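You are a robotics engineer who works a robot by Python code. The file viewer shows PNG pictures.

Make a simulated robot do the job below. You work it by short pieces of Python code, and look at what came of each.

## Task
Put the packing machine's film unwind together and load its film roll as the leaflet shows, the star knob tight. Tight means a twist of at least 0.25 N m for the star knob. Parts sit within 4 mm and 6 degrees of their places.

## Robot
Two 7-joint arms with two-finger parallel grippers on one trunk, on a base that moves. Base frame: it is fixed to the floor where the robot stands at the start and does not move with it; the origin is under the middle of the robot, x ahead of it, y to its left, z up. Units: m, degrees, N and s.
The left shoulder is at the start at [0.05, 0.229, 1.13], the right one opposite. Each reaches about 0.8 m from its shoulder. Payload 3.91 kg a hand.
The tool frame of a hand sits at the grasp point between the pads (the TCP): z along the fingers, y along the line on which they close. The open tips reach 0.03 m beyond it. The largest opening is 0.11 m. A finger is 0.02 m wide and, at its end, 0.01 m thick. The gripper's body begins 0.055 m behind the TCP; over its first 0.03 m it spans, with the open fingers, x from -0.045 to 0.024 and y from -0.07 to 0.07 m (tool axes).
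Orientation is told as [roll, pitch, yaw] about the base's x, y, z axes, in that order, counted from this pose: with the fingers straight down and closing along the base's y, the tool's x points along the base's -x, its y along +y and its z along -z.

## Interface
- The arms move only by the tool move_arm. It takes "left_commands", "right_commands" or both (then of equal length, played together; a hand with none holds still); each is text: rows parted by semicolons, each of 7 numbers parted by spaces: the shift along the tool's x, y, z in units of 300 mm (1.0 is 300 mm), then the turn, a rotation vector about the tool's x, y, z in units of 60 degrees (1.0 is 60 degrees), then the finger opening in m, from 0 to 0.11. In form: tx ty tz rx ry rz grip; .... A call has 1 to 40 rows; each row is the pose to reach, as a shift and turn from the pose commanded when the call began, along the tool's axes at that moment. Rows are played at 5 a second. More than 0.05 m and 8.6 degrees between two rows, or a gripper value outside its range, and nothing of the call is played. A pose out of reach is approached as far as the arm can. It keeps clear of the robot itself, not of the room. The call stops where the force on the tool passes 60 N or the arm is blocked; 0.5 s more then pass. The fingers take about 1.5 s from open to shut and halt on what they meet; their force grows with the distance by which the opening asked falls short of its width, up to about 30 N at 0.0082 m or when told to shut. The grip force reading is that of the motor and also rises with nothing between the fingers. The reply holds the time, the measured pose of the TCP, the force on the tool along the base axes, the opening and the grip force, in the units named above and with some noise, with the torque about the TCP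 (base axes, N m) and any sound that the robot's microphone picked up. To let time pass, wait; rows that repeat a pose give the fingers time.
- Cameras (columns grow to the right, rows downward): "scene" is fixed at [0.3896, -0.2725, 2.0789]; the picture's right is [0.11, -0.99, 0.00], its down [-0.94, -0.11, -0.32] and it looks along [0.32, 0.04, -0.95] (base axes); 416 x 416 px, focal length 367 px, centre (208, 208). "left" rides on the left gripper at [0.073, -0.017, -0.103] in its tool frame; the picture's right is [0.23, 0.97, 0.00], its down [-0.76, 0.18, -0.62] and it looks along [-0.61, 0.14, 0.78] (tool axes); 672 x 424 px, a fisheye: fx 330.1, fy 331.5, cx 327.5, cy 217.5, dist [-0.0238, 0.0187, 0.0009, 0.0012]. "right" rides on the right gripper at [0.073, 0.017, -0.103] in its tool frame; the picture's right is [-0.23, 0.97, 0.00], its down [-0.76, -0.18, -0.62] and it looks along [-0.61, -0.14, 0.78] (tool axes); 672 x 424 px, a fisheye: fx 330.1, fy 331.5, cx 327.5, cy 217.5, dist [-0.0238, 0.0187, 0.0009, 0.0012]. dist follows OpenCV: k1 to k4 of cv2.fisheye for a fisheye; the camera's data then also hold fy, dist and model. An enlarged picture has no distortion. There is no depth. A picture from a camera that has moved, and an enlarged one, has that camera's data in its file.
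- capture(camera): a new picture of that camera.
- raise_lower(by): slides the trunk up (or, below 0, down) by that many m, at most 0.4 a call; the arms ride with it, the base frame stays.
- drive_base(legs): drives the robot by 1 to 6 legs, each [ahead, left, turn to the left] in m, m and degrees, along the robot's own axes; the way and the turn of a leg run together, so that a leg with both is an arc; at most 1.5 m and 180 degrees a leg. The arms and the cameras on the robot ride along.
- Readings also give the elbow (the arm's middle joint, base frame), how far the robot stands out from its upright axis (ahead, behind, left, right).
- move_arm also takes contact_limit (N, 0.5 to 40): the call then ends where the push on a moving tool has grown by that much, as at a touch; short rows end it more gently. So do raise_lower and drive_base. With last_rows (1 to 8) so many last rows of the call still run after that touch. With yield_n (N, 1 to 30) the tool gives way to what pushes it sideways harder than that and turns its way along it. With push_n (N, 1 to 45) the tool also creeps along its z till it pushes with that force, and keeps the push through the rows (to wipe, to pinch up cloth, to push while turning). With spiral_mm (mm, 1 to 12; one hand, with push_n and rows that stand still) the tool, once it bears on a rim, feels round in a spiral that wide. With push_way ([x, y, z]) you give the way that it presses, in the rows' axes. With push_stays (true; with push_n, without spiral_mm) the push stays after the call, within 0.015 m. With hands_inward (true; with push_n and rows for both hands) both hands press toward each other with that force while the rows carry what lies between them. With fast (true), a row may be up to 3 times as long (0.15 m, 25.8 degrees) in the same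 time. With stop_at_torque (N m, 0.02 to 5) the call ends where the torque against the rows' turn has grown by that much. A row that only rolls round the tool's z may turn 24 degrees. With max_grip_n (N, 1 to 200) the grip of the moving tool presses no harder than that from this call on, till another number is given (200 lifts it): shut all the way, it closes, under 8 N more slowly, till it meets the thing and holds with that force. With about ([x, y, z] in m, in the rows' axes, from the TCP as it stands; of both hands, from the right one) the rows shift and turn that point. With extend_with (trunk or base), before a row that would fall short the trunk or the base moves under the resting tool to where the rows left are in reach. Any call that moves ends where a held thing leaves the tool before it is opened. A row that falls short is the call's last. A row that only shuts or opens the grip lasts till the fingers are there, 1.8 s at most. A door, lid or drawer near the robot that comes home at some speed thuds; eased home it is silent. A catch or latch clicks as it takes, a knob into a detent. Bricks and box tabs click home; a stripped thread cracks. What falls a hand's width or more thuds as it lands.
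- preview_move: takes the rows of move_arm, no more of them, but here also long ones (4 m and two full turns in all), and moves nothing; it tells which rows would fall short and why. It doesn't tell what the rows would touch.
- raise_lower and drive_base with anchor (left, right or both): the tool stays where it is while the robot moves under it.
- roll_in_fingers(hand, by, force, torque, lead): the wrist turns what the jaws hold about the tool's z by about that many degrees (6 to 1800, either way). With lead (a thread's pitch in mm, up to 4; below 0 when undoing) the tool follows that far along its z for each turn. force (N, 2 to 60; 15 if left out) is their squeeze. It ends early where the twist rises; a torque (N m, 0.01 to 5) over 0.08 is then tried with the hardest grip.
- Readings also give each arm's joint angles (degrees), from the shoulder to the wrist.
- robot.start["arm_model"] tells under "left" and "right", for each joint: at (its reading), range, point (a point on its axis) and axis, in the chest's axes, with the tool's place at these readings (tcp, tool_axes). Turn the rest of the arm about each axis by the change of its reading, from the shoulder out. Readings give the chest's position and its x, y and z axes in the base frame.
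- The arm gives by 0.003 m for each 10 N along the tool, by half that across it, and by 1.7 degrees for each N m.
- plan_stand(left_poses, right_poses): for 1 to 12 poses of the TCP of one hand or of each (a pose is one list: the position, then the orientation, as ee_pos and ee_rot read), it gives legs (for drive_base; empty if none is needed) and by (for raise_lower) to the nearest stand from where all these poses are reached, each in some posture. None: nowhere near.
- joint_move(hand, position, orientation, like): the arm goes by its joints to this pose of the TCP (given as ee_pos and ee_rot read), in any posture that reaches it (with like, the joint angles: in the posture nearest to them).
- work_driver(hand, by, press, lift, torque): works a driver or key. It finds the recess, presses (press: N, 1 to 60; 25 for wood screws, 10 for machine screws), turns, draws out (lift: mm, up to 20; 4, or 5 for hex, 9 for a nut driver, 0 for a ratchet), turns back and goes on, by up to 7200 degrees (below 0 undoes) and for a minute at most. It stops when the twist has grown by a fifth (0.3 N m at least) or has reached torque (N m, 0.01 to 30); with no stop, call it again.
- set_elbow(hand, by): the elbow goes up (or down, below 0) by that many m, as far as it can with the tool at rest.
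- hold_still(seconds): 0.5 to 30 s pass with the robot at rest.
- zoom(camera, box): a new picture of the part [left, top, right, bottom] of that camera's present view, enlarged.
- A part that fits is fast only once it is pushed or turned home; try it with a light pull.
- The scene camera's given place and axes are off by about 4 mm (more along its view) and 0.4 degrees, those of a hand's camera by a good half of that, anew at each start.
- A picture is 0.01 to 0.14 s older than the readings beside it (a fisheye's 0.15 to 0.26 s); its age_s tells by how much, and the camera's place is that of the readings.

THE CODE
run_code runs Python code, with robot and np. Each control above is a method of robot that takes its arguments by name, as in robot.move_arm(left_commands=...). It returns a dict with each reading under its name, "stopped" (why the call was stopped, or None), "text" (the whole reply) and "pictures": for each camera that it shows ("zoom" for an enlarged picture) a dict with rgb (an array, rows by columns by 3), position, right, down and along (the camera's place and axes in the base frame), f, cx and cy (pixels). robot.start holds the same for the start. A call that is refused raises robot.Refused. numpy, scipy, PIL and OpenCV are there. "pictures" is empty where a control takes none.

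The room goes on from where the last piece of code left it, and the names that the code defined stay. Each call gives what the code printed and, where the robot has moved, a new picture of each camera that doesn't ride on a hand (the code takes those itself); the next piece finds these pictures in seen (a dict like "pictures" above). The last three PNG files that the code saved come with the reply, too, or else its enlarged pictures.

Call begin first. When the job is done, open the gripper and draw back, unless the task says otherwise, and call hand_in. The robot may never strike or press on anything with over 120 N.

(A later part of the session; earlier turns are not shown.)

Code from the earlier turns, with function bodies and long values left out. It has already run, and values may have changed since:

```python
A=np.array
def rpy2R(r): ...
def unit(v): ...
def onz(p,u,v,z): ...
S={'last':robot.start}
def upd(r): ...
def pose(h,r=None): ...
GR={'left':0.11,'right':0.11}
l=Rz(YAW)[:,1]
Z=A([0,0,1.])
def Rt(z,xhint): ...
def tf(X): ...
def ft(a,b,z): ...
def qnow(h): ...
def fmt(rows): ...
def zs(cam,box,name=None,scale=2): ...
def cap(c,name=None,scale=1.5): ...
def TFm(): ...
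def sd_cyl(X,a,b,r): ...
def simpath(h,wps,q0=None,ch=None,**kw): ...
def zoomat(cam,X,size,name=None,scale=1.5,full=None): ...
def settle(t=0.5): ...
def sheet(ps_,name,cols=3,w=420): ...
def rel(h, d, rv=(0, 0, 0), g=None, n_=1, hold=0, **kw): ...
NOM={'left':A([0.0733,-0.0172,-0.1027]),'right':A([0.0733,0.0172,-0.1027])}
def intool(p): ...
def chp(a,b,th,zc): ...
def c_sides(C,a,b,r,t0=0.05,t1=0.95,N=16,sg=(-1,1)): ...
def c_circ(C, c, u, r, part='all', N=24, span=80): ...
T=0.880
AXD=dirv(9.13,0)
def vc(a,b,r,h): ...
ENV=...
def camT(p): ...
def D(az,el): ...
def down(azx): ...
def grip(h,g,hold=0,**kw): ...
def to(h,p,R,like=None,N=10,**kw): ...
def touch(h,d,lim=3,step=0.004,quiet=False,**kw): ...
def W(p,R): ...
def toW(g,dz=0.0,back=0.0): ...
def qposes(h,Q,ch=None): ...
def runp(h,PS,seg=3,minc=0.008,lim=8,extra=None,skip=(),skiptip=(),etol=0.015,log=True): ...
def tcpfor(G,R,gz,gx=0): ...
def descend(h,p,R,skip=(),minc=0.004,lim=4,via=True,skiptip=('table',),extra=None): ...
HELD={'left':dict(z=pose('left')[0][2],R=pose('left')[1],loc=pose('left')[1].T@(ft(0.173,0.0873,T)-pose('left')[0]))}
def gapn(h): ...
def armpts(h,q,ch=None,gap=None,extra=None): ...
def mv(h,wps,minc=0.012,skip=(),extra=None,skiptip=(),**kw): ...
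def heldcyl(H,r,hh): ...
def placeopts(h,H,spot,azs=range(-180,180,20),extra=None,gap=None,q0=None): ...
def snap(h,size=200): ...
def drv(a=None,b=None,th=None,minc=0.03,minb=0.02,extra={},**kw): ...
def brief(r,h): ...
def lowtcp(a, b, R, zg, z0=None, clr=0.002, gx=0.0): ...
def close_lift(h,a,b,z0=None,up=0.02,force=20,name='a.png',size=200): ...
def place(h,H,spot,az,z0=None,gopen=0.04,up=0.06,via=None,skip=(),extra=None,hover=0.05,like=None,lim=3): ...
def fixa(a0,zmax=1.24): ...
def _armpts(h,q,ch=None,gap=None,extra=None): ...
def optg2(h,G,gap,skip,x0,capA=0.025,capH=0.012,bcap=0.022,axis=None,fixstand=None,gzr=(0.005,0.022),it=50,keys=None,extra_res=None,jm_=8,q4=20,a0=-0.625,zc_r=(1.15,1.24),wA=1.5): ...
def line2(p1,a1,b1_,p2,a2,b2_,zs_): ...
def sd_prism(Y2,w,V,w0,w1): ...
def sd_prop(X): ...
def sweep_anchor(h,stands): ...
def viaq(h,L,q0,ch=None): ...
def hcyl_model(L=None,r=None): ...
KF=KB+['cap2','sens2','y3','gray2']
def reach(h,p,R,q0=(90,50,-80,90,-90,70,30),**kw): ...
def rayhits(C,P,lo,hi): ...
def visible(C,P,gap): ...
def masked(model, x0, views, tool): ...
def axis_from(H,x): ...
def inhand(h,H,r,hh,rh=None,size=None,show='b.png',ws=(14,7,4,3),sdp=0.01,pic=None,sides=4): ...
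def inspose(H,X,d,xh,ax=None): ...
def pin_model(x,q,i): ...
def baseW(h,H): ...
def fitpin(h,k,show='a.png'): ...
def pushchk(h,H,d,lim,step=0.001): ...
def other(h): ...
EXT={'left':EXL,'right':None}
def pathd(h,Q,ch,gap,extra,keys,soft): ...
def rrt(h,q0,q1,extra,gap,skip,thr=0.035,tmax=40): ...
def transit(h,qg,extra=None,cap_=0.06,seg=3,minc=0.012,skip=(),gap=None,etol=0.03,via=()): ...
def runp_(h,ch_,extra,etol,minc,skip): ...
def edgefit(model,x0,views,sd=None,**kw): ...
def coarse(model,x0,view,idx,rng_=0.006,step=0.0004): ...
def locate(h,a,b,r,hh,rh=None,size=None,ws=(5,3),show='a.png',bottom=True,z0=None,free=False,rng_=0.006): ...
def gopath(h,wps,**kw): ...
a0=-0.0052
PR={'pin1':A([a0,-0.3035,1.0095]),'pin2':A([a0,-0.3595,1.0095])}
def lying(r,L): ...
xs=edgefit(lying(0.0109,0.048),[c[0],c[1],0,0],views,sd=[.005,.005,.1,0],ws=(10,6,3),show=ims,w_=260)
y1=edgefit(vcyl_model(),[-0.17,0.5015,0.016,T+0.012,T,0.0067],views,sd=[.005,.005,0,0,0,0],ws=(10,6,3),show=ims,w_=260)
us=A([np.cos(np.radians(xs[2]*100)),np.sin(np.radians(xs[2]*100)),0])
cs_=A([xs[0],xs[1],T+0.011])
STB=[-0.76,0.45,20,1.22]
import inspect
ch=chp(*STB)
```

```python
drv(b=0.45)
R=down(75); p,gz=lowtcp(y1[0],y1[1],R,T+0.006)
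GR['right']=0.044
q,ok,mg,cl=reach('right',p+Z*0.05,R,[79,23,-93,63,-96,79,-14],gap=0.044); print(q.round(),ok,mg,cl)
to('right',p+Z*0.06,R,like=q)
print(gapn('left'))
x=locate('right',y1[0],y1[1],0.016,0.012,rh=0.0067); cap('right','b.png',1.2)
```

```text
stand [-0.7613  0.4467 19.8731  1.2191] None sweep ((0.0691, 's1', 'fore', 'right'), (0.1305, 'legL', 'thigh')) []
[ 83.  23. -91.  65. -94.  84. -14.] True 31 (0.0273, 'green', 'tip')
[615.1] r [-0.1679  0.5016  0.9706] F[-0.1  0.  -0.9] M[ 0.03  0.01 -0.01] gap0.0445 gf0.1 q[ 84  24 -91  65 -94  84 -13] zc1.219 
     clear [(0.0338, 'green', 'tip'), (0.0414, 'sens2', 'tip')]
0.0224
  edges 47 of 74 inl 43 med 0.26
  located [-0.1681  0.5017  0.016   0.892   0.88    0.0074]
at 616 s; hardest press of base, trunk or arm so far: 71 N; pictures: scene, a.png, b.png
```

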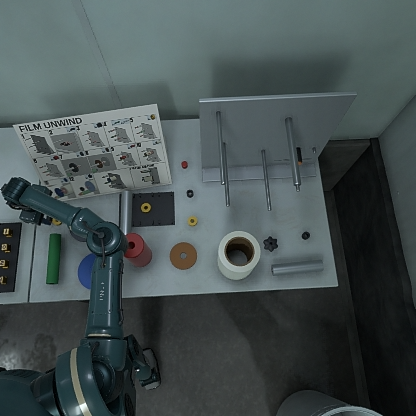

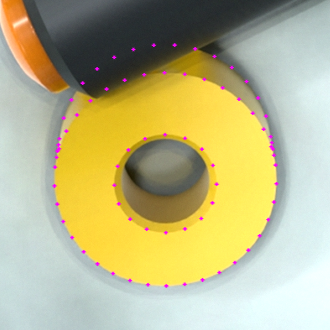

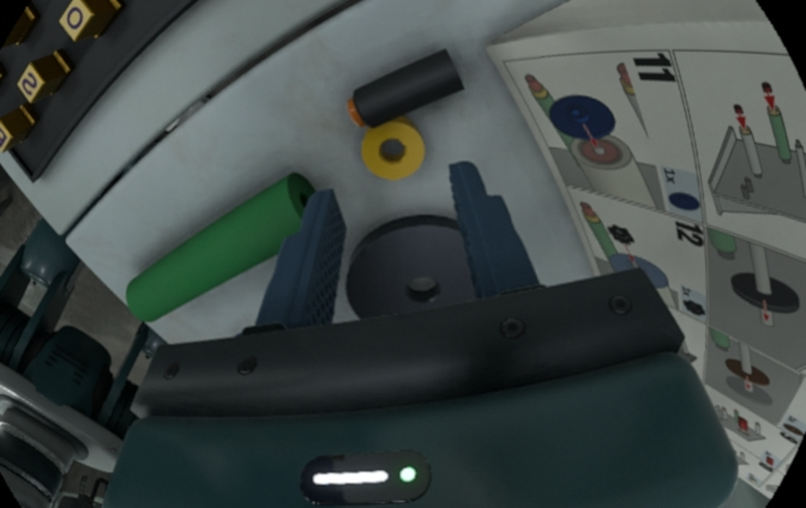

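```python
R=down(75); p,gz=lowtcp(x[0],x[1],R,T+0.006,gx=0.001)
print(reach('right',p,R,qnow('right'),gap=0.044,skip=('y1',),skiptip=('table',)))
descend('right',p,R,skip=('y1',),minc=0.003)
H=close_lift('right',x[0],x[1],up=0.03,force=20)
cap('right','b.png',1.2)
```

```text
(array([ 78.8559,  22.0699, -92.7553,  61.7137, -95.9114,  79.0182, -14.6673]), True, 36, (0.0113, 'sens2', 'tip'))
[618.6] r [-0.1688  0.5006  0.9121] F[-0.5  0.1  0.2] M[0.01 0.01 0.  ] gap0.0445 gf0.0 q[ 79  22 -93  62 -96  79 -15] zc1.219 
     clear [(0.0123, 'sens2', 'tip'), (0.0133, 'green', 'finger')]
[619.6] r [-0.1683  0.4995  0.9128] F[-0.6 -0.   0.3] M[ 0.01 -0.03  0.03] gap0.031 gf17.0 q[ 79  22 -93  62 -96  80 -15] zc1.219 
[622.8] r [-0.1685  0.499   0.9429] F[ 0.1  0.3 -1. ] M[0.01 0.02 0.02] gap0.031 gf17.1 q[ 82  23 -92  64 -95  82 -14] zc1.219 
  gap 0.031 -> 0.031 loc [ 0.0023 -0.0003  0.0329]
at 623 s; hardest press of base, trunk or arm so far: 71 N; pictures: scene, a.png, b.png
```

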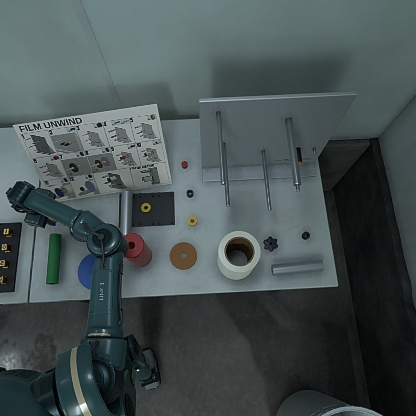

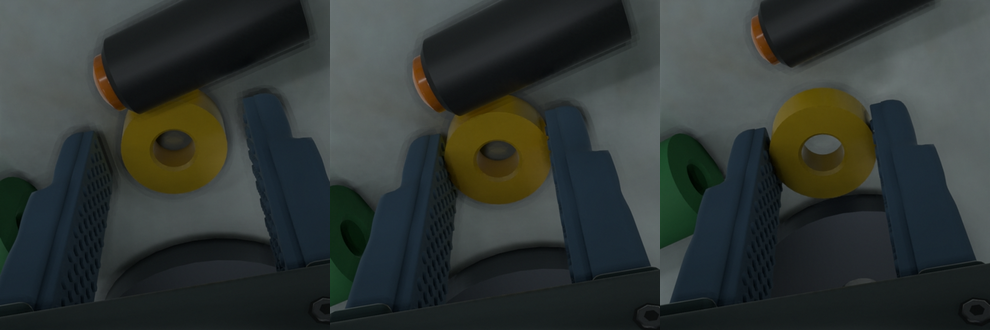

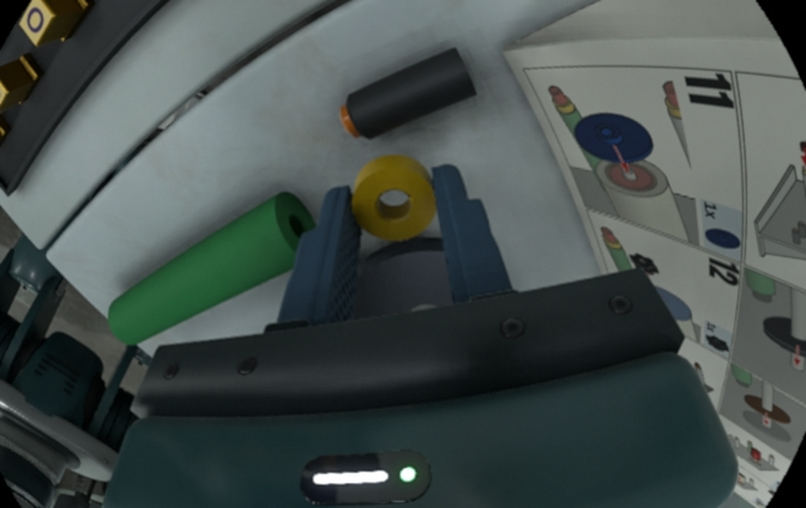

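```python
del ENV['y1']; ex=([H['loc']-H['R'].T@Z*(-0.006)],0.017); EXT['right']=ex
via=[(ft(-0.17,0.45,1.0),down(70)),(ft(-0.18,0.25,1.02),down(45)),(ft(-0.2,0.13,1.0),down(30))]
print(simpath('right',via+[(ft(-0.24,0.13,0.96),down(30))],extra=ex))
X=place('right',H,(-0.24,0.128),-45,gopen=0.044,via=via,extra=ex)
ENV['y1']=vc(X[0],X[1],0.016,0.012); EXT['right']=None
y1=locate('right',X[0],X[1],0.016,0.012,rh=0.0067)
```

```text
{'ok': True, 'worst': (0.0166, 'core', 'body'), 'margin': 25.6, 'q': array([ 81.,  85., -93., 101., -93.,  78.,   6.])}
[630.0] r [-0.2426  0.1253  0.9114] F[0.7 0.1 0.9] M[-0.01  0.    0.02] gap0.031 gf17.2 q[ 72  83 -92  98 -95  70   5] zc1.225 STOP stopped in row 15 (right hand): the force on the tool changed by as much as was asked; the commanded
  base at [-0.2409  0.1267  0.8785]
[630.8] r [-0.2426  0.1253  0.9114] F[-0.   0.5 -0.4] M[ 0.01 -0.01 -0.02] gap0.0439 gf0.1 q[ 72  83 -92  98 -95  70   5] zc1.225 
[634.1] r [-0.241   0.1265  0.9717] F[-0.  -0.7  0.1] M[0.   0.   0.01] gap0.0439 gf0.0 q[ 76  86 -87 101 -93  80   5] zc1.225 
  edges 39 of 74 inl 35 med 0.26
  located [-0.2402  0.1274  0.016   0.892   0.88    0.0067]
at 635 s; hardest press of base, trunk or arm so far: 71 N; pictures: scene, a.png
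```

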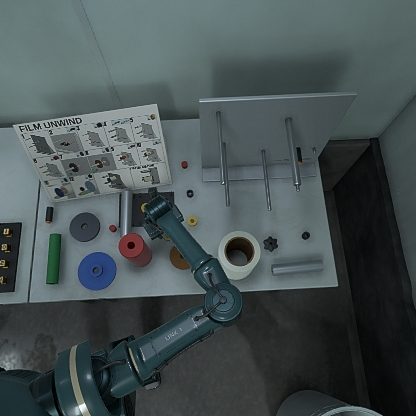

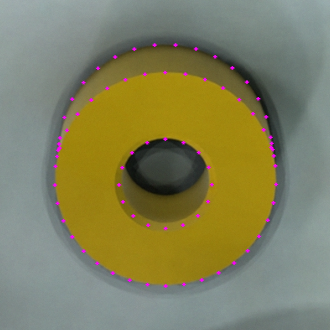

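```python
ENV['y1']=vc(y1[0],y1[1],0.016,0.012)
ch2=chp(-0.76,0.10,20,1.22)
for el in (-45,-52,-60):
    R=Rt(D(-1,el),Z); p,gz=lowtcp(xs[0]+0.002,xs[1],R,T+0.011,clr=0.0015)
    print(el,gz,[x if i else x.round() for i,x in enumerate(reach('right',p,R,[80,23,-105,83,-137,72,97],gap=0.04,skip=('sens2',),skiptip=('table',)))])
    R=Rt(D(0,el),Z); p=tcpfor([a0-0.023,PR[1][1] if 1 in PR else PR['pin2'][1],1.0095] if 0 else [a0-0.023,-0.3595,1.0095],R,gz)
    for st in [(-0.76,0.10,20,1.22),(-0.76,0.0,20,1.22),(-0.76,0.0,0,1.22)]:
        print('    ins',st,[x if i else x.round() for i,x in enumerate(reach('right',p,R,[81,90,-123,85,-60,-45,-20],ch=chp(*st),gap=0.036))])
print(PR)
```

```text
-45 0.02656497115745552 [array([  83.,   20., -114.,   85., -143.,   70.,  109.]), True, 21, (0.0126, 'green', 'plug')]
    ins (-0.76, 0.1, 20, 1.22) [array([ 75.,  83., -84.,  69., -95.,  37.,   9.]), True, 63, (0.0154, 'sensA', 'finger')]
    ins (-0.76, 0.0, 20, 1.22) [array([  89.,   80.,  -99.,   83.,   66.,  -40., -143.]), True, 29, (0.0154, 'sensA', 'finger')]
    ins (-0.76, 0.0, 0, 1.22) [array([ 102.,   39., -127.,   60.,   92.,  -27., -150.]), True, 20, (0.0154, 'sensA', 'finger')]
-52 0.025757183221877634 [array([  79.,   22., -105.,   83., -138.,   71.,   98.]), True, 26, (0.0209, 'green', 'plug')]
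    ins (-0.76, 0.1, 20, 1.22) [array([ 72.,  79., -75.,  62., -94.,  48.,   4.]), True, 60, (0.0156, 'plate', 'tip')]
    ins (-0.76, 0.0, 20, 1.22) [array([  86.,   77.,  -93.,   77.,   74.,  -49., -152.]), True, 20, (0.0155, 'plate', 'tip')]
    ins (-0.76, 0.0, 0, 1.22) [array([  99.,   36., -121.,   52.,  101.,  -38., -162.]), True, 10, (0.0155, 'plate', 'tip')]
-60 0.024803847577293318 [array([  80.,   22., -102.,   78., -128.,   69.,   89.]), True, 36, (0.0302, 'green', 'plug')]
    ins (-0.76, 0.1, 20, 1.22) [array([ 72.,  73., -68.,  53., -97.,  61.,  -1.]), True, 51, (0.002, 'plate', 'cam')]
    ins (-0.76, 0.0, 20, 1.22) [array([  83.,   72.,  -85.,   69.,   78.,  -59., -160.]), True, 12, (0.002, 'plate', 'cam')]
    ins (-0.76, 0.0, 0, 1.22) [array([  72.,   24.,  -34.,   38., -139.,   73.,   -0.]), True, 25, (0.002, 'plate', 'cam')]
{'pin1': array([-0.0052, -0.3035,  1.0095]), 'pin2': array([-0.0052, -0.3595,  1.0095])}
at 635 s; hardest press of base, trunk or arm so far: 71 N; pictures: none, as the robot has not moved
```

```python
GR['right']=0.04
R=Rt(D(-1,-48),Z); p,gz=lowtcp(xs[0]+0.002,xs[1],R,T+0.011,clr=0.0015)
wps=[(ft(-0.2,0.13,1.03),down(20)),(ft(-0.18,0.28,1.06),Rt(D(0,-80),D(0,0))),(ft(-0.175,0.45,1.02),Rt(D(0,-58),Z)),(p+Z*0.045,R)]
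print(simpath('right',wps,gap=0.044))
mv('right',wps); settle()
pic=zoomat('right',ft(*cs_),170); q=camT(pic)
x0=A(xs); m=masked(lying(0.011,0.05),x0,[(pic,q)],[(*pose('right'),gapn('right'))])
x=edgefit(m,x0,[(pic,q)],sd=[.01,.01,.002,0],ws=(14,7,4,3),show='a.png',w_=400,gain=2); print(x); cap('right','b.png',1.2)
```

```text
{'ok': True, 'worst': (0.0222, 'core', 'body'), 'margin': 18.6, 'q': array([  76.,   25.,  -94.,   88., -145.,   80.,   94.])}
[637.9] r [-0.1609  0.5257  0.9558] F[ 0.9 -0.  -0.2] M[-0.01  0.03  0.06] gap0.0399 gf0.1 q[  77   25  -94   89 -144   80   94] zc1.224 
     clear [(0.0319, 'sens2', 'tip'), (0.043, 'core', 'elbow')]
  edges 46 of 68 inl 42 med 0.28
[-0.1454  0.5288 -0.0137  0.    ]
at 638 s; hardest press of base, trunk or arm so far: 71 N; pictures: scene, a.png, b.png
```

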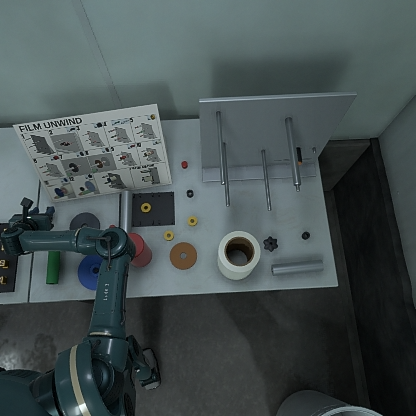

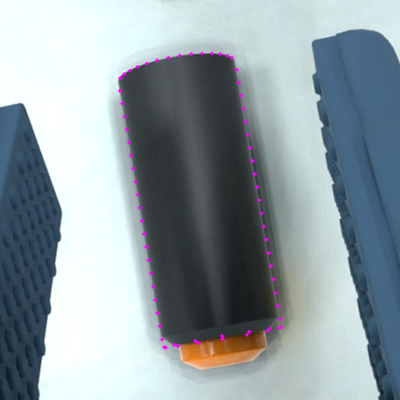

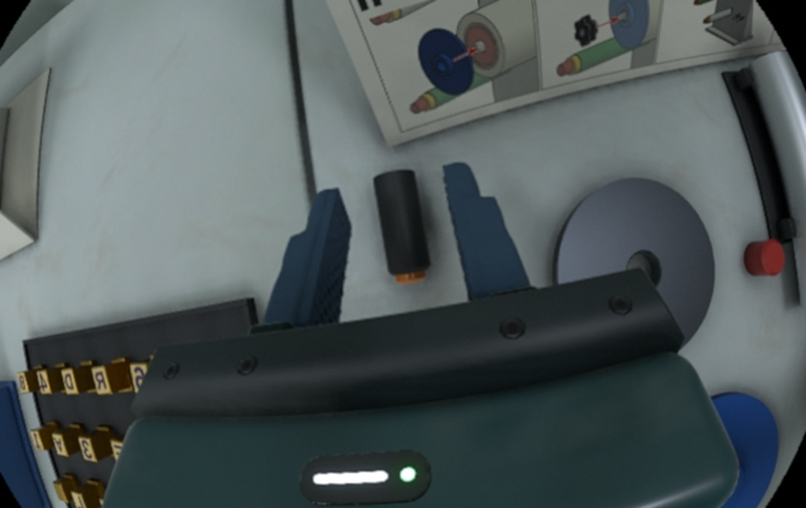

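```python
xs=x; az=xs[2]*100
R=Rt(D(az,-48),Z); p,gz=lowtcp(xs[0]+0.002,xs[1],R,T+0.011,clr=0.001)
descend('right',p,R,skip=('sens2',),minc=0.003)
H=close_lift('right',xs[0],xs[1],z0=T+0.011,up=0.015,force=28)
cap('right','b.png',1.2)
```

```text
[641.1] r [-0.1611  0.5297  0.9106] F[0.1 0.3 0.5] M[-0.04 -0.03  0.  ] gap0.0399 gf0.0 q[  72   23  -96   84 -149   76   96] zc1.224 
     clear [(0.0198, 'green', 'plug'), (0.0224, 'core', 'elbow')]
[642.0] r [-0.1611  0.5296  0.9105] F[-0.5  0.3  0. ] M[ 0.    0.   -0.01] gap0.0205 gf29.7 q[  72   23  -96   84 -149   76   96] zc1.224 
[644.6] r [-0.161   0.53    0.9267] F[ 0.6 -0.8 -0.6] M[-0.01  0.01  0.02] gap0.0205 gf29.8 q[  74   24  -96   85 -148   77   95] zc1.224 
  gap 0.0205 -> 0.0205 loc [-0.0014  0.0005  0.025 ]
at 645 s; hardest press of base, trunk or arm so far: 71 N; pictures: scene, a.png, b.png
```

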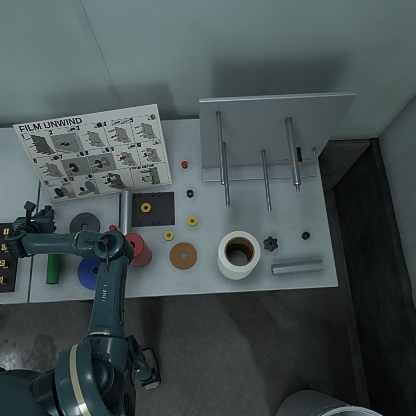

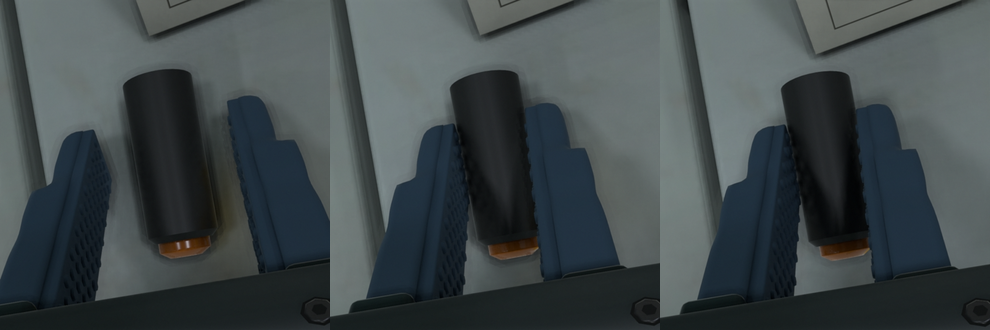

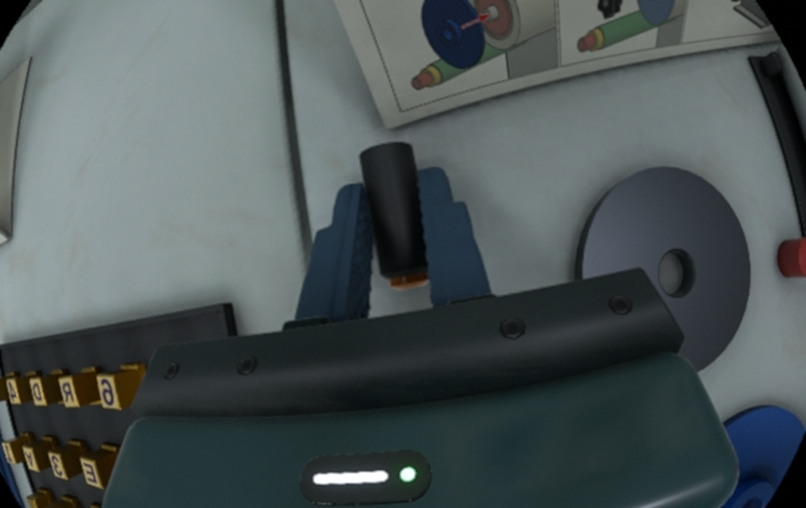

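```python
def fitside(h,H,r,L,show='b.png',ws=(10,6,4,3),size=None,pic=None,sdt=0.002):
    # H['loc']: centre, H['u']: axis (toward the leading end) in the tool frame
    p0,R=pose(h); c=H['loc']; d=np.linalg.norm(c-NOM[h])
    p=pic or zoomat(h,p0+R@c,size or float(np.clip(330*(L+0.02)/d,112,420))); q=intool(p)
    u0=H['u']; e1=unit(np.cross([0,1,0],u0)); e2=np.cross(u0,e1)
    def geo(x): return c+u0*x[0]+e1*x[1]+e2*x[2],unit(u0+e1*x[3]+e2*x[4])
    def m(x,q,i):
        C=q['position']; cc,u=geo(x); a_,b_=cc-u*L/2,cc+u*L/2; out=[c_sides(C,a_,b_,r,0.03,0.97,24)]
        for e,s in((a_,-1),(b_,1)): out.append(c_circ(C,e,u,r,'all' if (C-e)@u*s>0 else 'near',14,70))
        return out
    x0=np.zeros(5); views=[(p,q)]
    x=edgefit(masked(m,x0,views,[(np.zeros(3),np.eye(3),gapn(h))]),x0,views,sd=[.003,sdt,.001,0.02,0.01],ws=ws,show=show,w_=400,gain=2.2)
    cc,u=geo(x); H['base']=cc+u*L/2; H['ax']=u; print('  in hand d(mm)',(x[:3]*1000).round(2),'tilt',np.degrees(x[3:]).round(2),'base',H['base'],'ax',u); return H
H['u']=H['R'].T@D(az,0); Hs=H
i0=snap('right',150); fitside('right',Hs,0.011,0.05)
p0,R0=pose('right')
rows=[]
for k in range(2):
    for d in ([0,0,0.02],[0,0,0],[0,-0.02,0.005],[0,0,0]): rows.append(list(R0.T@A(d)/0.3)+[0,0,0,0.0])
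r=upd(robot.move_arm(right_commands=fmt(rows))); settle(2); brief(S['last'],'right')
i1=snap('right',150); sheet([i0,i1],'a.png',2,450); fitside('right',Hs,0.011,0.05);
```

```text
edges 24 of 39 inl 22 med 0.19
  in hand d(mm) [ 0.34 -1.6  -0.35] tilt [ 2.41 -0.86] base [ 0.017  -0.      0.0424] ax [ 0.7694 -0.0088  0.6387]
[648.3] r [-0.1591  0.5317  0.9398] F[ 0.1 -0.1 -0.7] M[-0.01  0.   -0.02] gap0.0002 gf24.1 q[  75   24  -95   86 -146   78   94] zc1.224 
  edges 4 of 24 inl 3 med 0.36
  in hand d(mm) [ 0.02 -0.06  0.68] tilt [ 0.02 -0.22] base [0.0171 0.0013 0.0418] ax [0.7422 0.0024 0.6701]
at 648 s; hardest press of base, trunk or arm so far: 71 N; pictures: scene, a.png, b.png
```

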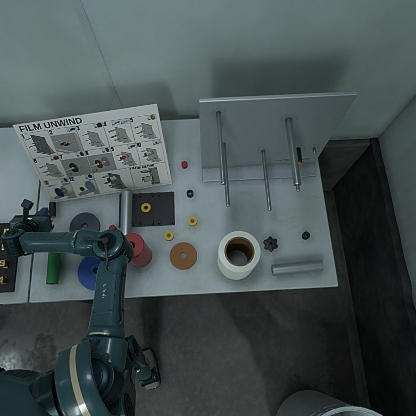

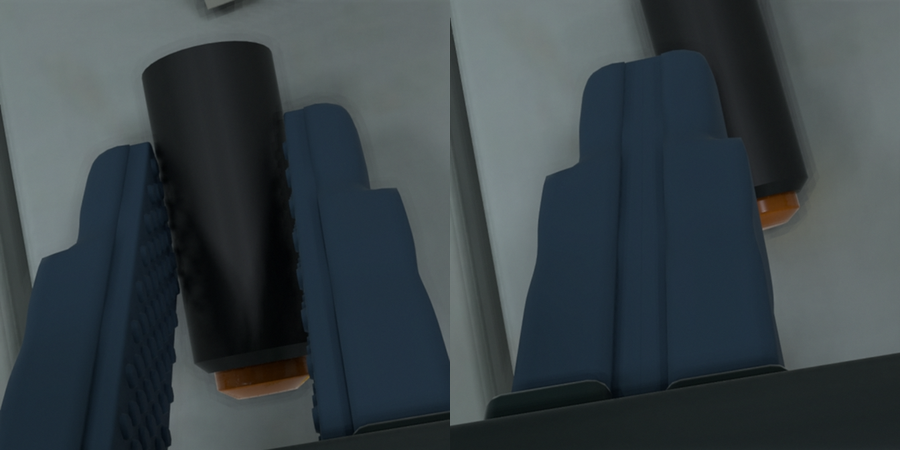

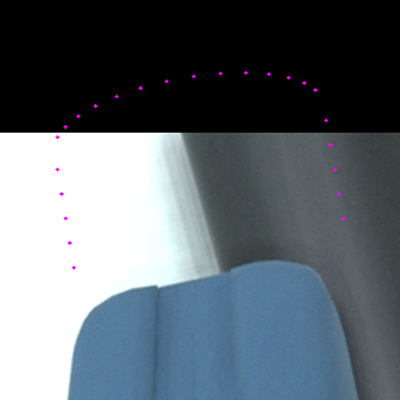

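```python
print(r['text'][-600:])
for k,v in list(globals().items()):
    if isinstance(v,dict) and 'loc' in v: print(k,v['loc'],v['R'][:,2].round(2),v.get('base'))
r=rel('right',[0,0,0.015],g=0.04,n_=2,hold=3); settle()
def locsens(x0,show='a.png',size=190):
    settle(); pic=zoomat('right',ft(x0[0],x0[1],T+0.011),size); q=camT(pic); x0=A(x0)
    m=masked(lying(0.011,0.05),x0,[(pic,q)],[(*pose('right'),gapn('right'))])
    x=coarse(m,x0,(pic,q),(0,1),0.01)
    x=edgefit(m,x,[(pic,q)],sd=[.01,.01,.003,0],ws=(20,10,5,3),show=show,w_=400,gain=2); print(x); return x
x=locsens(xs); cap('right','b.png',1.2)
```

```text
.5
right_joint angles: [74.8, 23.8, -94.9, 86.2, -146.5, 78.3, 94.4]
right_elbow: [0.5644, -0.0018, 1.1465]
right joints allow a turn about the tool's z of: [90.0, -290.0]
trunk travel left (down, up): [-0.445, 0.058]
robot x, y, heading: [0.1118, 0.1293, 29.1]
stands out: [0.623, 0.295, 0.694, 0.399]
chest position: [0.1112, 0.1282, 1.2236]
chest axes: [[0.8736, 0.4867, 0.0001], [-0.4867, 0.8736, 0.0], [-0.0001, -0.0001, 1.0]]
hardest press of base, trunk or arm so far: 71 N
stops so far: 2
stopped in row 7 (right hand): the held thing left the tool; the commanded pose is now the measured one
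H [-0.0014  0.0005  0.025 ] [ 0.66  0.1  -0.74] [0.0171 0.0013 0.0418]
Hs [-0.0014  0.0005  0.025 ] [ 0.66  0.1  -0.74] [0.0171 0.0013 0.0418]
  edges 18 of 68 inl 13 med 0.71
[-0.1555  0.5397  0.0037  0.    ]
at 650 s; hardest press of base, trunk or arm so far: 71 N; pictures: scene, a.png, b.png
```

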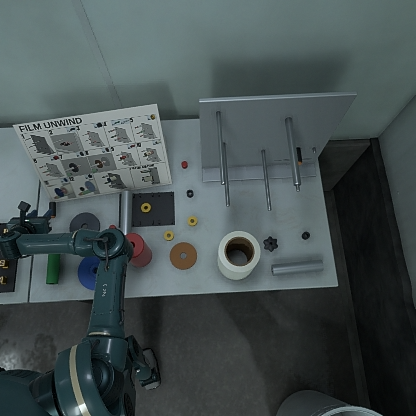

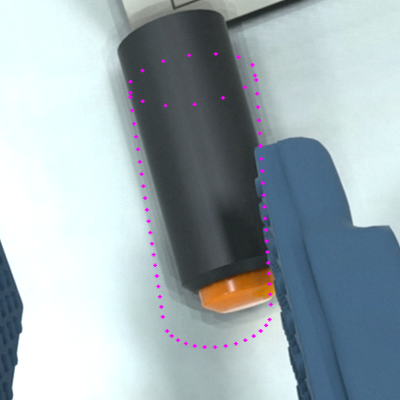

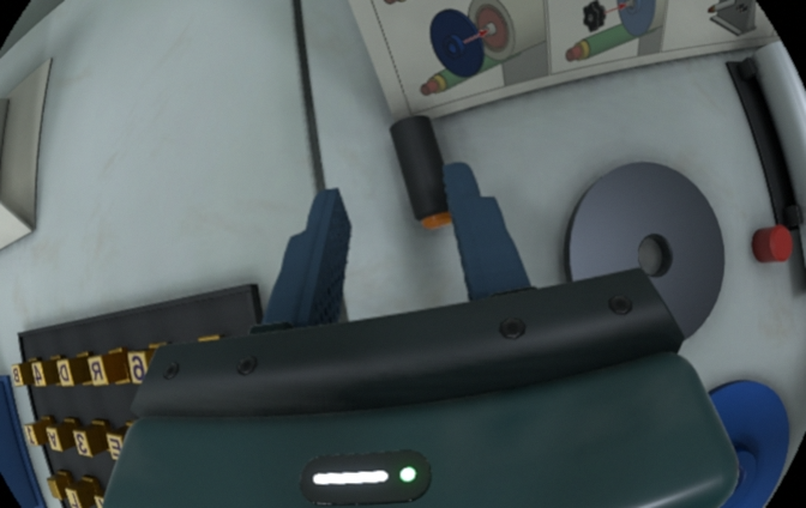

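```python
f=cap('right')
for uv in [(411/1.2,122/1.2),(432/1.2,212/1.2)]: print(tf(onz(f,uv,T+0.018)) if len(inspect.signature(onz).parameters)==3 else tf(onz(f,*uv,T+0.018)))
x=locsens([-0.13,0.522,0.02,0])
```

```text
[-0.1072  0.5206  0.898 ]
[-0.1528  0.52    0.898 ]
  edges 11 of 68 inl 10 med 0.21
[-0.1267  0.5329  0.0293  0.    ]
at 651 s; hardest press of base, trunk or arm so far: 71 N; pictures: scene, a.png
```

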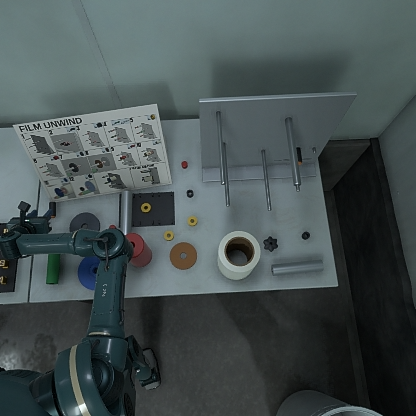

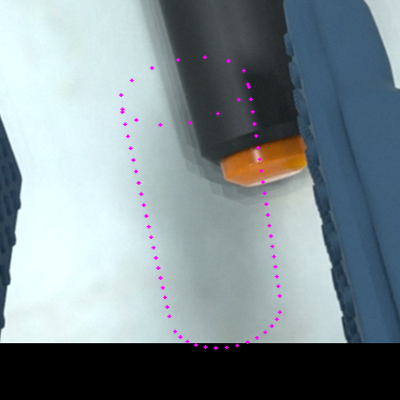

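```python
import types
used=set()
def names(c):
    s=set(c.co_names)
    for k_ in c.co_consts:
        if isinstance(k_,types.CodeType): s|=names(k_)
    return s
import dis
def gl(c):
    s={i.argval for i in dis.get_instructions(c) if i.opname=='LOAD_GLOBAL'}
    for k_ in c.co_consts:
        if isinstance(k_,types.CodeType): s|=gl(k_)
    return s
UG={}
for k_,v_ in list(globals().items())+[('ENV.'+a_,b_) for a_,b_ in ENV.items()]:
    if isinstance(v_,types.FunctionType) and v_.__globals__ is globals():
        for g_ in gl(v_.__code__):
            if g_ in globals() and not isinstance(globals()[g_],(types.FunctionType,types.ModuleType)): UG.setdefault(g_,[]).append(k_)
print({k_:v_[:4] for k_,v_ in UG.items() if len(k_)<=4})
```

```text
{'Rot': ['rpy2R', 'R2rpy', 'mkrows', 'ik1'], 'R0': ['rpy2R', 'R2rpy'], 'A': ['unit', 'ray', 'proj', 'pose'], 'S': ['upd', 'pose', 'chest', 'base'], 'GR': ['go', 'prev', 'rel', 'grip'], 'MD': ['fk', 'ik1', 'margin', 'iks'], 'rng': ['iks', 'rrt'], 'YAW': ['D', 'drive_tf', 'chp', 'stand'], 'n': ['tf', 'ft', 'TFm'], 'P0': ['tf', 'ft', 'tfN'], 'l': ['tf', 'ft', 'TFm'], 'Z': ['TFm', 'rollv', 'vcyl_model', 'sd_prop'], 'T': ['sd_gus', 'vc', 'locate', 'placeopts'], 'ENV': ['clear', 'bclear', 'optgrasp', 'pathd'], 'LC': ['calview'], 'CAL': ['calview', 'fit3'], 'CORR': ['corr'], 'cs': ['solveBA'], 'V_': ['solveBA', 'leafshift'], 'U_': ['solveBA', 'leafshift'], 'res': ['solveBA', 'leafshift'], 'O_': ['solveBA', 'leafshift'], 'Wn': ['solveBA'], 'allv': ['inside', 'fit2', 'fit3'], 'c0': ['fit2', 'fit3'], 'LPl': ['fit2', 'fit3'], 'OB2': ['fit2', 'fit3'], 'W_': ['leafshift'], 'rn': ['leafshift'], 'H_': ['leafshift'], 'AXN': ['intool'], 'NOM': ['intool', 'inhand', 'fitside'], 'cR': ['body'], 'cp': ['body'], 'BENV': ['bclear', 'optgrasp', 'optg2'],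 'SC': ['scv'], 'psc': ['scfor'], 'LB': ['sd_prop', 'ENV.leaf', 'ENV.prop'], 'lu': ['sd_prop', 'ENV.leaf', 'ENV.prop'], 'lh': ['sd_prop', 'ENV.prop'], 'ax_t': ['hc', 'ENV.s1', 'ENV.s2', 'ENV.s3'], 'SHT': ['hc'], 'HELD': ['close_lift'], 'EXT': ['transit'], 'AXD': ['inspose', 'pin_model', 'fitpin', 'pushchk'], 'a0': ['fitpin'], 'PR': ['fitpin'], 'GV': ['ENV.gusL', 'ENV.gusR'], 'lw': ['ENV.leaf'], 'lv': ['ENV.leaf'], 'us': ['ENV.sens2'], 'cs_': ['ENV.sens2']}
at 651 s; hardest press of base, trunk or arm so far: 71 N; pictures: none, as the robot has not moved
```

```python
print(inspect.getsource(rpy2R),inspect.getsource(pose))
R0=np.diag([-1.,1,-1])
PROT={k_:globals()[k_] for k_ in ['R0','A','S','n','l','Z','T','P0','a0','rng','lu','lh','lw','lv','LB','GV','YAW','AXD','ax_t','SHT','PR','MD','ENV','BENV','NOM','AXN','CORR','GR','EXT','HELD','Rot']}
PROT.update({k_:v_ for k_,v_ in globals().items() if isinstance(v_,types.FunctionType) and k_ in ('D','tf','ft','Rt','Rz','down','unit','pose','mv','rel','to','clear','cap','proj','touch','grip','snap','place','lift','stand','reach','vc','hc','fk','margin','chest','base','ray','tri','corr','tag','sheet','settle','brief','upd','fmt','feat','visible','masked','coarse','lying','sweep','body')})
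def guard():
    for k_,v_ in PROT.items():
        if globals()[k_] is not v_: print('RESTORED',k_); globals()[k_]=v_
_pose=pose
def pose(h): guard(); return _pose(h)
PROT['pose']=pose
settle(); print(tf(pose('right')[0]),TFm().T@pose('right')[1][:,2])
x=locsens([-0.13,0.521,0.0,0])
```

```text
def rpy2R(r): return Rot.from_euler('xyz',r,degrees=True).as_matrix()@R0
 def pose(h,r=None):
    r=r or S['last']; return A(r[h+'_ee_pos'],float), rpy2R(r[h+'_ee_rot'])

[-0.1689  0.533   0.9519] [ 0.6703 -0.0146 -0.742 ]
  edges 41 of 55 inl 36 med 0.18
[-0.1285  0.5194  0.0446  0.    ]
at 652 s; hardest press of base, trunk or arm so far: 71 N; pictures: scene, a.png
```

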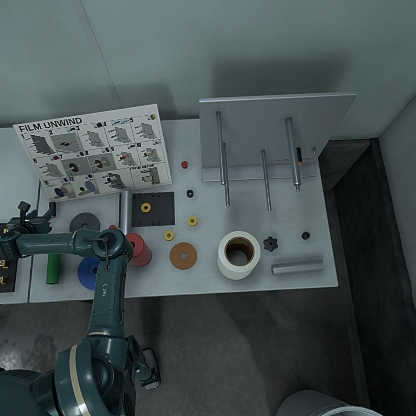

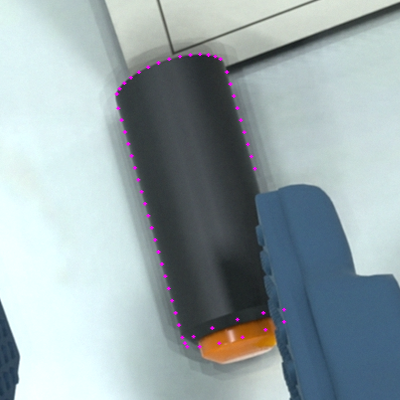

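```python
xs=x; az=xs[2]*100
def setsens(xs):
    c=A([xs[0],xs[1],T+0.011]); u=A([np.cos(np.radians(xs[2]*100)),np.sin(np.radians(xs[2]*100)),0]); ENV['sens2']=lambda X:sd_cyl(X,c-u*0.03,c+u*0.025,0.011)
setsens(xs)
R=Rt(D(az,-48),Z); p,gz=lowtcp(xs[0]+0.001,xs[1],R,T+0.011,clr=0.001)
print(reach('right',p,R,qnow('right'),gap=0.04,skip=('sens2',),skiptip=('table',)))
descend('right',p,R,skip=('sens2',),minc=0.003)
grip('right',0.0,hold=1,max_grip_n=8); settle(); p,R=pose('right')
Hs=dict(R=R,loc=R.T@(ft(xs[0],xs[1],T+0.011)-p),u=R.T@D(az,0))
ims=[snap('right',150)]; fitside('right',Hs,0.011,0.05,show=None)
r=rel('right',D(0,0)*-0.015+Z*0.004,n_=4); brief(r,'right')
for t in (0.5,2,4):
    settle(t); ims.append(snap('right',150)); print(t,gapn('right')); fitside('right',Hs,0.011,0.05,show=None)
sheet(ims,'a.png',4,330)
```

```text
(array([  81.7166,   24.6203, -110.0369,   84.0618, -142.1201,   64.1626,   97.9116]), True, 22, (0.0109, 'green', 'plug'))
[655.3] r [-0.144   0.5174  0.9096] F[ 0.1  0.1 -0.2] M[ 0.01 -0.01 -0.02] gap0.0402 gf0.0 q[  72   27  -96   84 -149   69   90] zc1.224 
     clear [(0.0087, 'green', 'plug'), (0.0207, 'core', 'elbow')]
[657.3] r [-0.1442  0.5174  0.9095] F[-0.1  0.2 -0.4] M[-0.   -0.01  0.03] gap0.0213 gf5.4 q[  72   27  -96   84 -149   69   90] zc1.224 
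  edges 24 of 36 inl 23 med 0.22
  in hand d(mm) [ 0.14 -1.2   0.91] tilt [ 0.91 -0.22] base [0.0173 0.0002 0.0419] ax [ 0.7502 -0.0011  0.6612]
[658.9] r [-0.1599  0.5193  0.9127] F[-0.2  0.  -0.6] M[ 0.   -0.04 -0.01] gap0.0213 gf5.2 q[  72   27  -97   88 -150   71   92] zc1.226 
0.5 0.0213
  edges 28 of 36 inl 25 med 0.3
  in hand d(mm) [-0.15 -0.57  0.77] tilt [2.22 0.69] base [0.0179 0.0005 0.0408] ax [0.765  0.0147 0.6438]
2 0.0213
  edges 29 of 36 inl 29 med 0.19
  in hand d(mm) [ 0.12 -1.21  0.87] tilt [ 1.04 -0.18] base [0.0173 0.0002 0.0418] ax [ 0.7517 -0.0004  0.6595]
4 0.0213
  edges 28 of 36 inl 28 med 0.16
  in hand d(mm) [ 0.07 -1.13  0.86] tilt [ 1.1  -0.06] base [0.0174 0.0002 0.0417] ax [0.7524 0.0016 0.6587]
at 665 s; hardest press of base, trunk or arm so far: 71 N; pictures: scene, a.png
```

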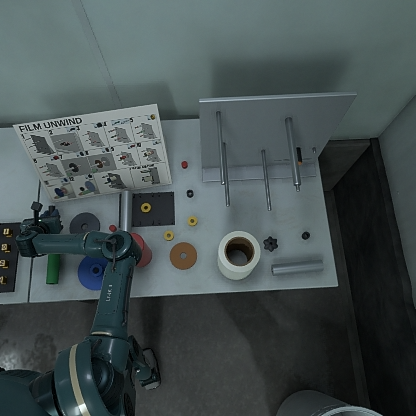

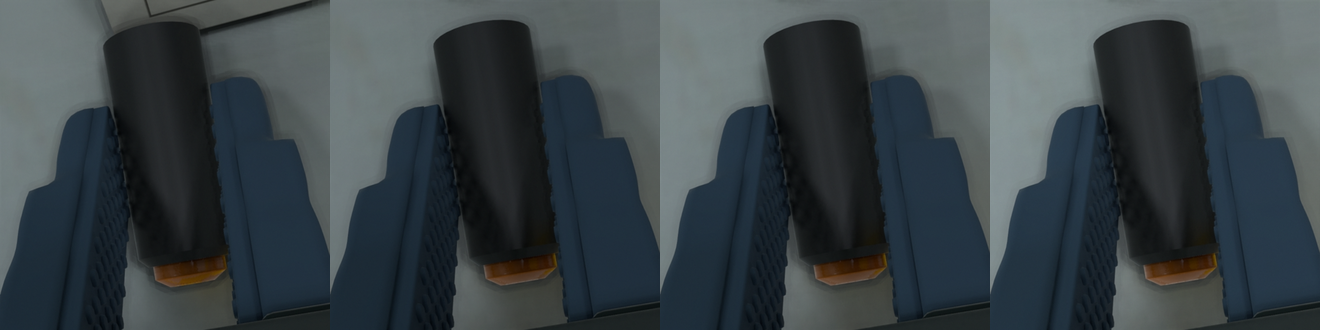

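```python
def wiggle(h,amp=0.015,up=0.008,k=3):
    p_,R_=pose(h); rows=[]
    for i in range(k):
        for d in (Z*up,Z*0,-l*amp+Z*up/2,Z*0): rows.append(list(R_.T@A(d)/0.3)+[0,0,0,GR[h]])
    r=upd(robot.move_arm(**{h+'_commands':fmt(rows)})); settle(1); brief(r,h); return r
ims=[snap('right',150)]
for i in range(2):
    wiggle('right'); ims.append(snap('right',150)); fitside('right',Hs,0.011,0.05,show=None)
settle(8); ims.append(snap('right',150)); fitside('right',Hs,0.011,0.05,show=None); print(gapn('right'))
sheet(ims,'a.png',4,330)
```

```text
[668.4] r [-0.1602  0.518   0.9132] F[0.3 0.2 0. ] M[-0.01 -0.02  0.04] gap0.0213 gf4.8 q[  72   28  -96   88 -150   72   92] zc1.226 
  edges 27 of 36 inl 27 med 0.18
  in hand d(mm) [ 0.01 -1.    0.92] tilt [ 1.36 -0.1 ] base [0.0175 0.0003 0.0415] ax [0.7554 0.001  0.6552]
[672.3] r [-0.16    0.5167  0.9129] F[-0.3 -0.1  0.1] M[-0.02 -0.01 -0.03] gap0.0213 gf4.7 q[  72   28  -96   88 -150   72   92] zc1.224 
  edges 28 of 36 inl 25 med 0.26
  in hand d(mm) [-0.22 -0.46  0.91] tilt [2.27 0.43] base [0.0179 0.0005 0.0406] ax [0.7657 0.0102 0.6432]
  edges 28 of 36 inl 28 med 0.26
  in hand d(mm) [ 0.14 -1.28  0.87] tilt [ 1.08 -0.14] base [0.0173 0.0002 0.0419] ax [0.7522 0.0002 0.659 ]
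0.0213
at 681 s; hardest press of base, trunk or arm so far: 71 N; pictures: scene, a.png
```

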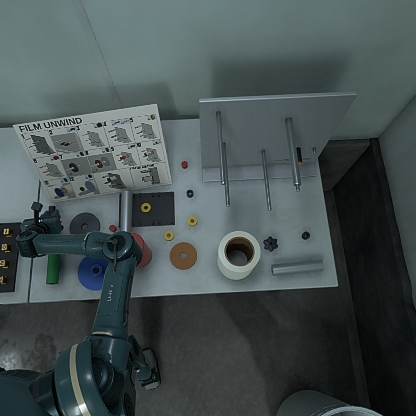

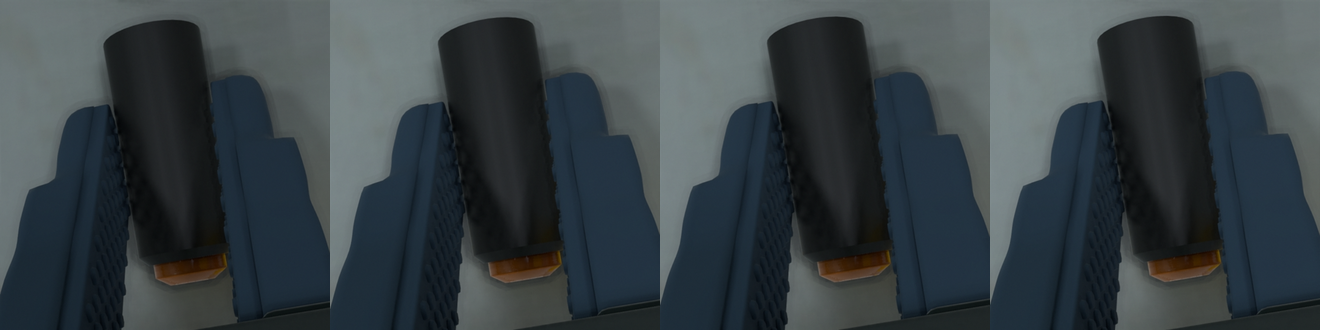

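```python
del ENV['sens2']
ex=([Hs['base']-Hs['ax']*d_ for d_ in (0.008,0.02,0.03,0.045)],0.0125); EXT['right']=ex
R=Rt(D(0,-48),Z)
wps=[(ft(-0.17,0.515,0.97),R),(ft(-0.20,0.50,1.06),R),(ft(-0.25,0.42,1.11),R)]
print(simpath('right',wps,extra=ex))
mv('right',wps,extra=ex,minc=0.008,step=0.012); fitside('right',Hs,0.011,0.05,show=None)
drv(b=0.10,extra={'right':ex}); print(gapn('right'),gapn('left')); fitside('right',Hs,0.011,0.05,show='a.png')
pI,RI=inspose(Hs,ft(*PR['pin2']),0.028,Z)
wps=[(ft(-0.28,0.0,1.11),R),(ft(-0.29,-0.2,1.11),R),(ft(-0.27,-0.36,1.09),R),(ft(-0.15,-0.365,1.04),RI),(pI,RI)]
for i in range(1,6): print(simpath('right',wps[:i],extra=ex))
```

```text
{'ok': True, 'worst': (0.0187, 'table', 'held'), 'margin': 15.5, 'q': array([  89.,   48.,  -83.,  126., -129.,  100.,   93.])}
[686.2] r [-0.2492  0.4211  1.1108] F[-0.2  0.5 -0.1] M[ 0.03 -0.   -0.02] gap0.0213 gf5.0 q[  89   48  -83  126 -129  100   92] zc1.223 
     clear [(0.1225, 'core', 'elbow'), (0.1631, 's1', 'elbow')]
  edges 26 of 36 inl 24 med 0.15
  in hand d(mm) [-0.08 -0.82  0.87] tilt [1.6  0.07] base [0.0176 0.0003 0.0412] ax [0.7581 0.0039 0.6521]
stand [-0.762   0.097  19.6989  1.2242] None sweep ((0.0345, 'core', 'held', 'right'), (0.135, 'legL', 'thigh')) []
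0.0213 0.0222
  edges 29 of 36 inl 25 med 0.15
  in hand d(mm) [-0.21 -0.51  0.88] tilt [2.24 0.08] base [0.0179 0.0003 0.0407] ax [0.7654 0.0041 0.6435]
{'ok': True, 'worst': (0.0522, 'roll', 'held'), 'margin': 5.4, 'q': array([  88.,   63.,  -82.,  139., -127.,   98.,   91.])}
{'ok': False, 'worst': (0.0267, 's2', 'held'), 'margin': 3.0, 'q': array([  81.,  112.,  -76.,  141., -117.,   65.,   56.])}
{'ok': False, 'worst': (0.0267, 's2', 'held'), 'margin': 3.0, 'q': array([ 81., 124., -84., 117., -98.,  45.,  18.])}
{'ok': False, 'worst': (0.0267, 's2', 'held'), 'margin': 3.0, 'q': array([ 79., 100., -88.,  92., -99.,  42.,  17.])}
{'ok': False, 'worst': (0.0242, 'sensA', 'tip'), 'margin': 3.0, 'q': array([ 79.,  85., -88.,  73., -95.,  42.,  10.])}
at 690 s; hardest press of base, trunk or arm so far: 71 N; pictures: scene, a.png
```

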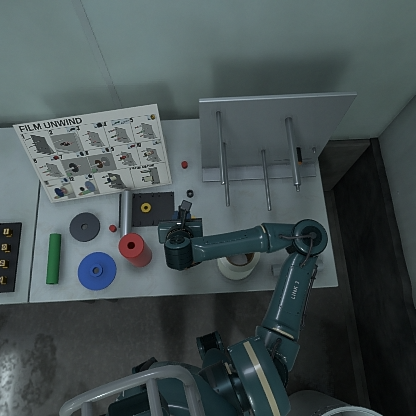

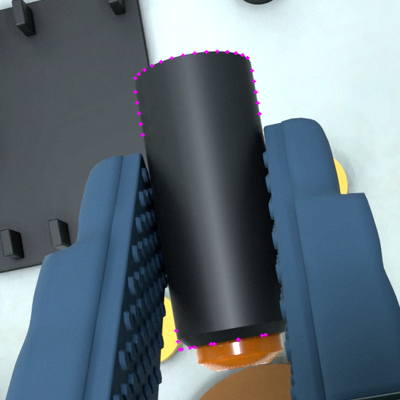

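```python
best=None
for azm,elm,am in [(0,-70,-0.28),(0,-80,-0.30),(40,-60,-0.26),(30,-70,-0.28),(60,-60,-0.25),(45,-75,-0.28)]:
    Rm=Rt(D(azm,elm),D(azm,20))
    wps=[(ft(am,0.0,1.11),Rm),(ft(am,-0.2,1.11),Rm),(ft(-0.26,-0.36,1.08),Rt(D(azm/3,-58),Z)),(ft(-0.15,-0.365,1.04),RI),(pI,RI)]
    print(azm,elm,am,simpath('right',wps,extra=ex),simpath('right',wps[:4],extra=ex)['worst'])
```

```text
0 -70 -0.28 {'ok': True, 'worst': (0.0129, 's1', 'cam'), 'margin': 15.2, 'q': array([ 86.,  85., -95.,  73., -94.,  41.,  10.])} (0.0129, 's1', 'cam')
0 -80 -0.3 {'ok': True, 'worst': (0.0102, 's1', 'cam'), 'margin': 13.3, 'q': array([ 86.,  85., -95.,  73., -94.,  42.,  10.])} (0.0102, 's1', 'cam')
40 -60 -0.26 {'ok': True, 'worst': (0.0078, 's1', 'cam'), 'margin': 14.7, 'q': array([ 84.,  85., -93.,  73., -94.,  42.,  10.])} (0.0078, 's1', 'cam')
30 -70 -0.28 {'ok': True, 'worst': (0.0084, 's1', 'cam'), 'margin': 16.2, 'q': array([ 87.,  85., -96.,  73., -94.,  41.,  10.])} (0.0084, 's1', 'cam')
60 -60 -0.25 {'ok': True, 'worst': (-0.0055, 'main', 'body'), 'margin': 15.4, 'q': array([ 81.,  85., -89.,  73., -94.,  42.,  10.])} (-0.0055, 'main', 'body')
45 -75 -0.28 {'ok': True, 'worst': (0.0023, 's1', 'cam'), 'margin': 16.9, 'q': array([ 87.,  85., -96.,  73., -94.,  41.,  10.])} (0.0023, 's1', 'cam')
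at 690 s; hardest press of base, trunk or arm so far: 71 N; pictures: none, as the robot has not moved
```

```python
Rm=Rt(D(0,-72),D(0,20))
wps=[(ft(-0.30,0.03,1.10),Rm),(ft(-0.305,-0.2,1.10),Rm),(ft(-0.27,-0.36,1.07),Rt(D(0,-58),Z)),(ft(-0.15,-0.365,1.04),RI),(pI-AXD*0.015,RI)]
print(simpath('right',wps,extra=ex))
mv('right',wps,extra=ex,step=0.012); print(gapn('right')); fitside('right',Hs,0.011,0.05,show='b.png')
pp=fitpin('right','pin2'); print(pp, tf(baseW('right',Hs))); cap('right','c.png',1.2)
```

```text
{'ok': True, 'worst': (0.0152, 'roll', 'held'), 'margin': 11.4, 'q': array([ 86.,  88., -95.,  77., -96.,  42.,  12.])}
[702.1] r [-0.0866 -0.3592  1.0296] F[-0.1  0.3 -0.7] M[-0.01  0.02  0.  ] gap0.0213 gf4.4 q[ 82  88 -90  77 -96  42  13] zc1.224 
     clear [(0.0251, 'sensA', 'tip'), (0.0581, 'plate', 'tip')]
0.0213
  edges 30 of 36 inl 30 med 0.36
  in hand d(mm) [-0.15 -0.59  0.88] tilt [2.23 0.16] base [0.0179 0.0004 0.0408] ax [0.7653 0.0056 0.6437]
  edges 34 of 44 inl 24 med 0.26
[-0.0052 -0.3591  1.0114] [-0.0467 -0.3597  1.0106]
at 703 s; hardest press of base, trunk or arm so far: 71 N; pictures: scene, b.png, a.png, c.png
```

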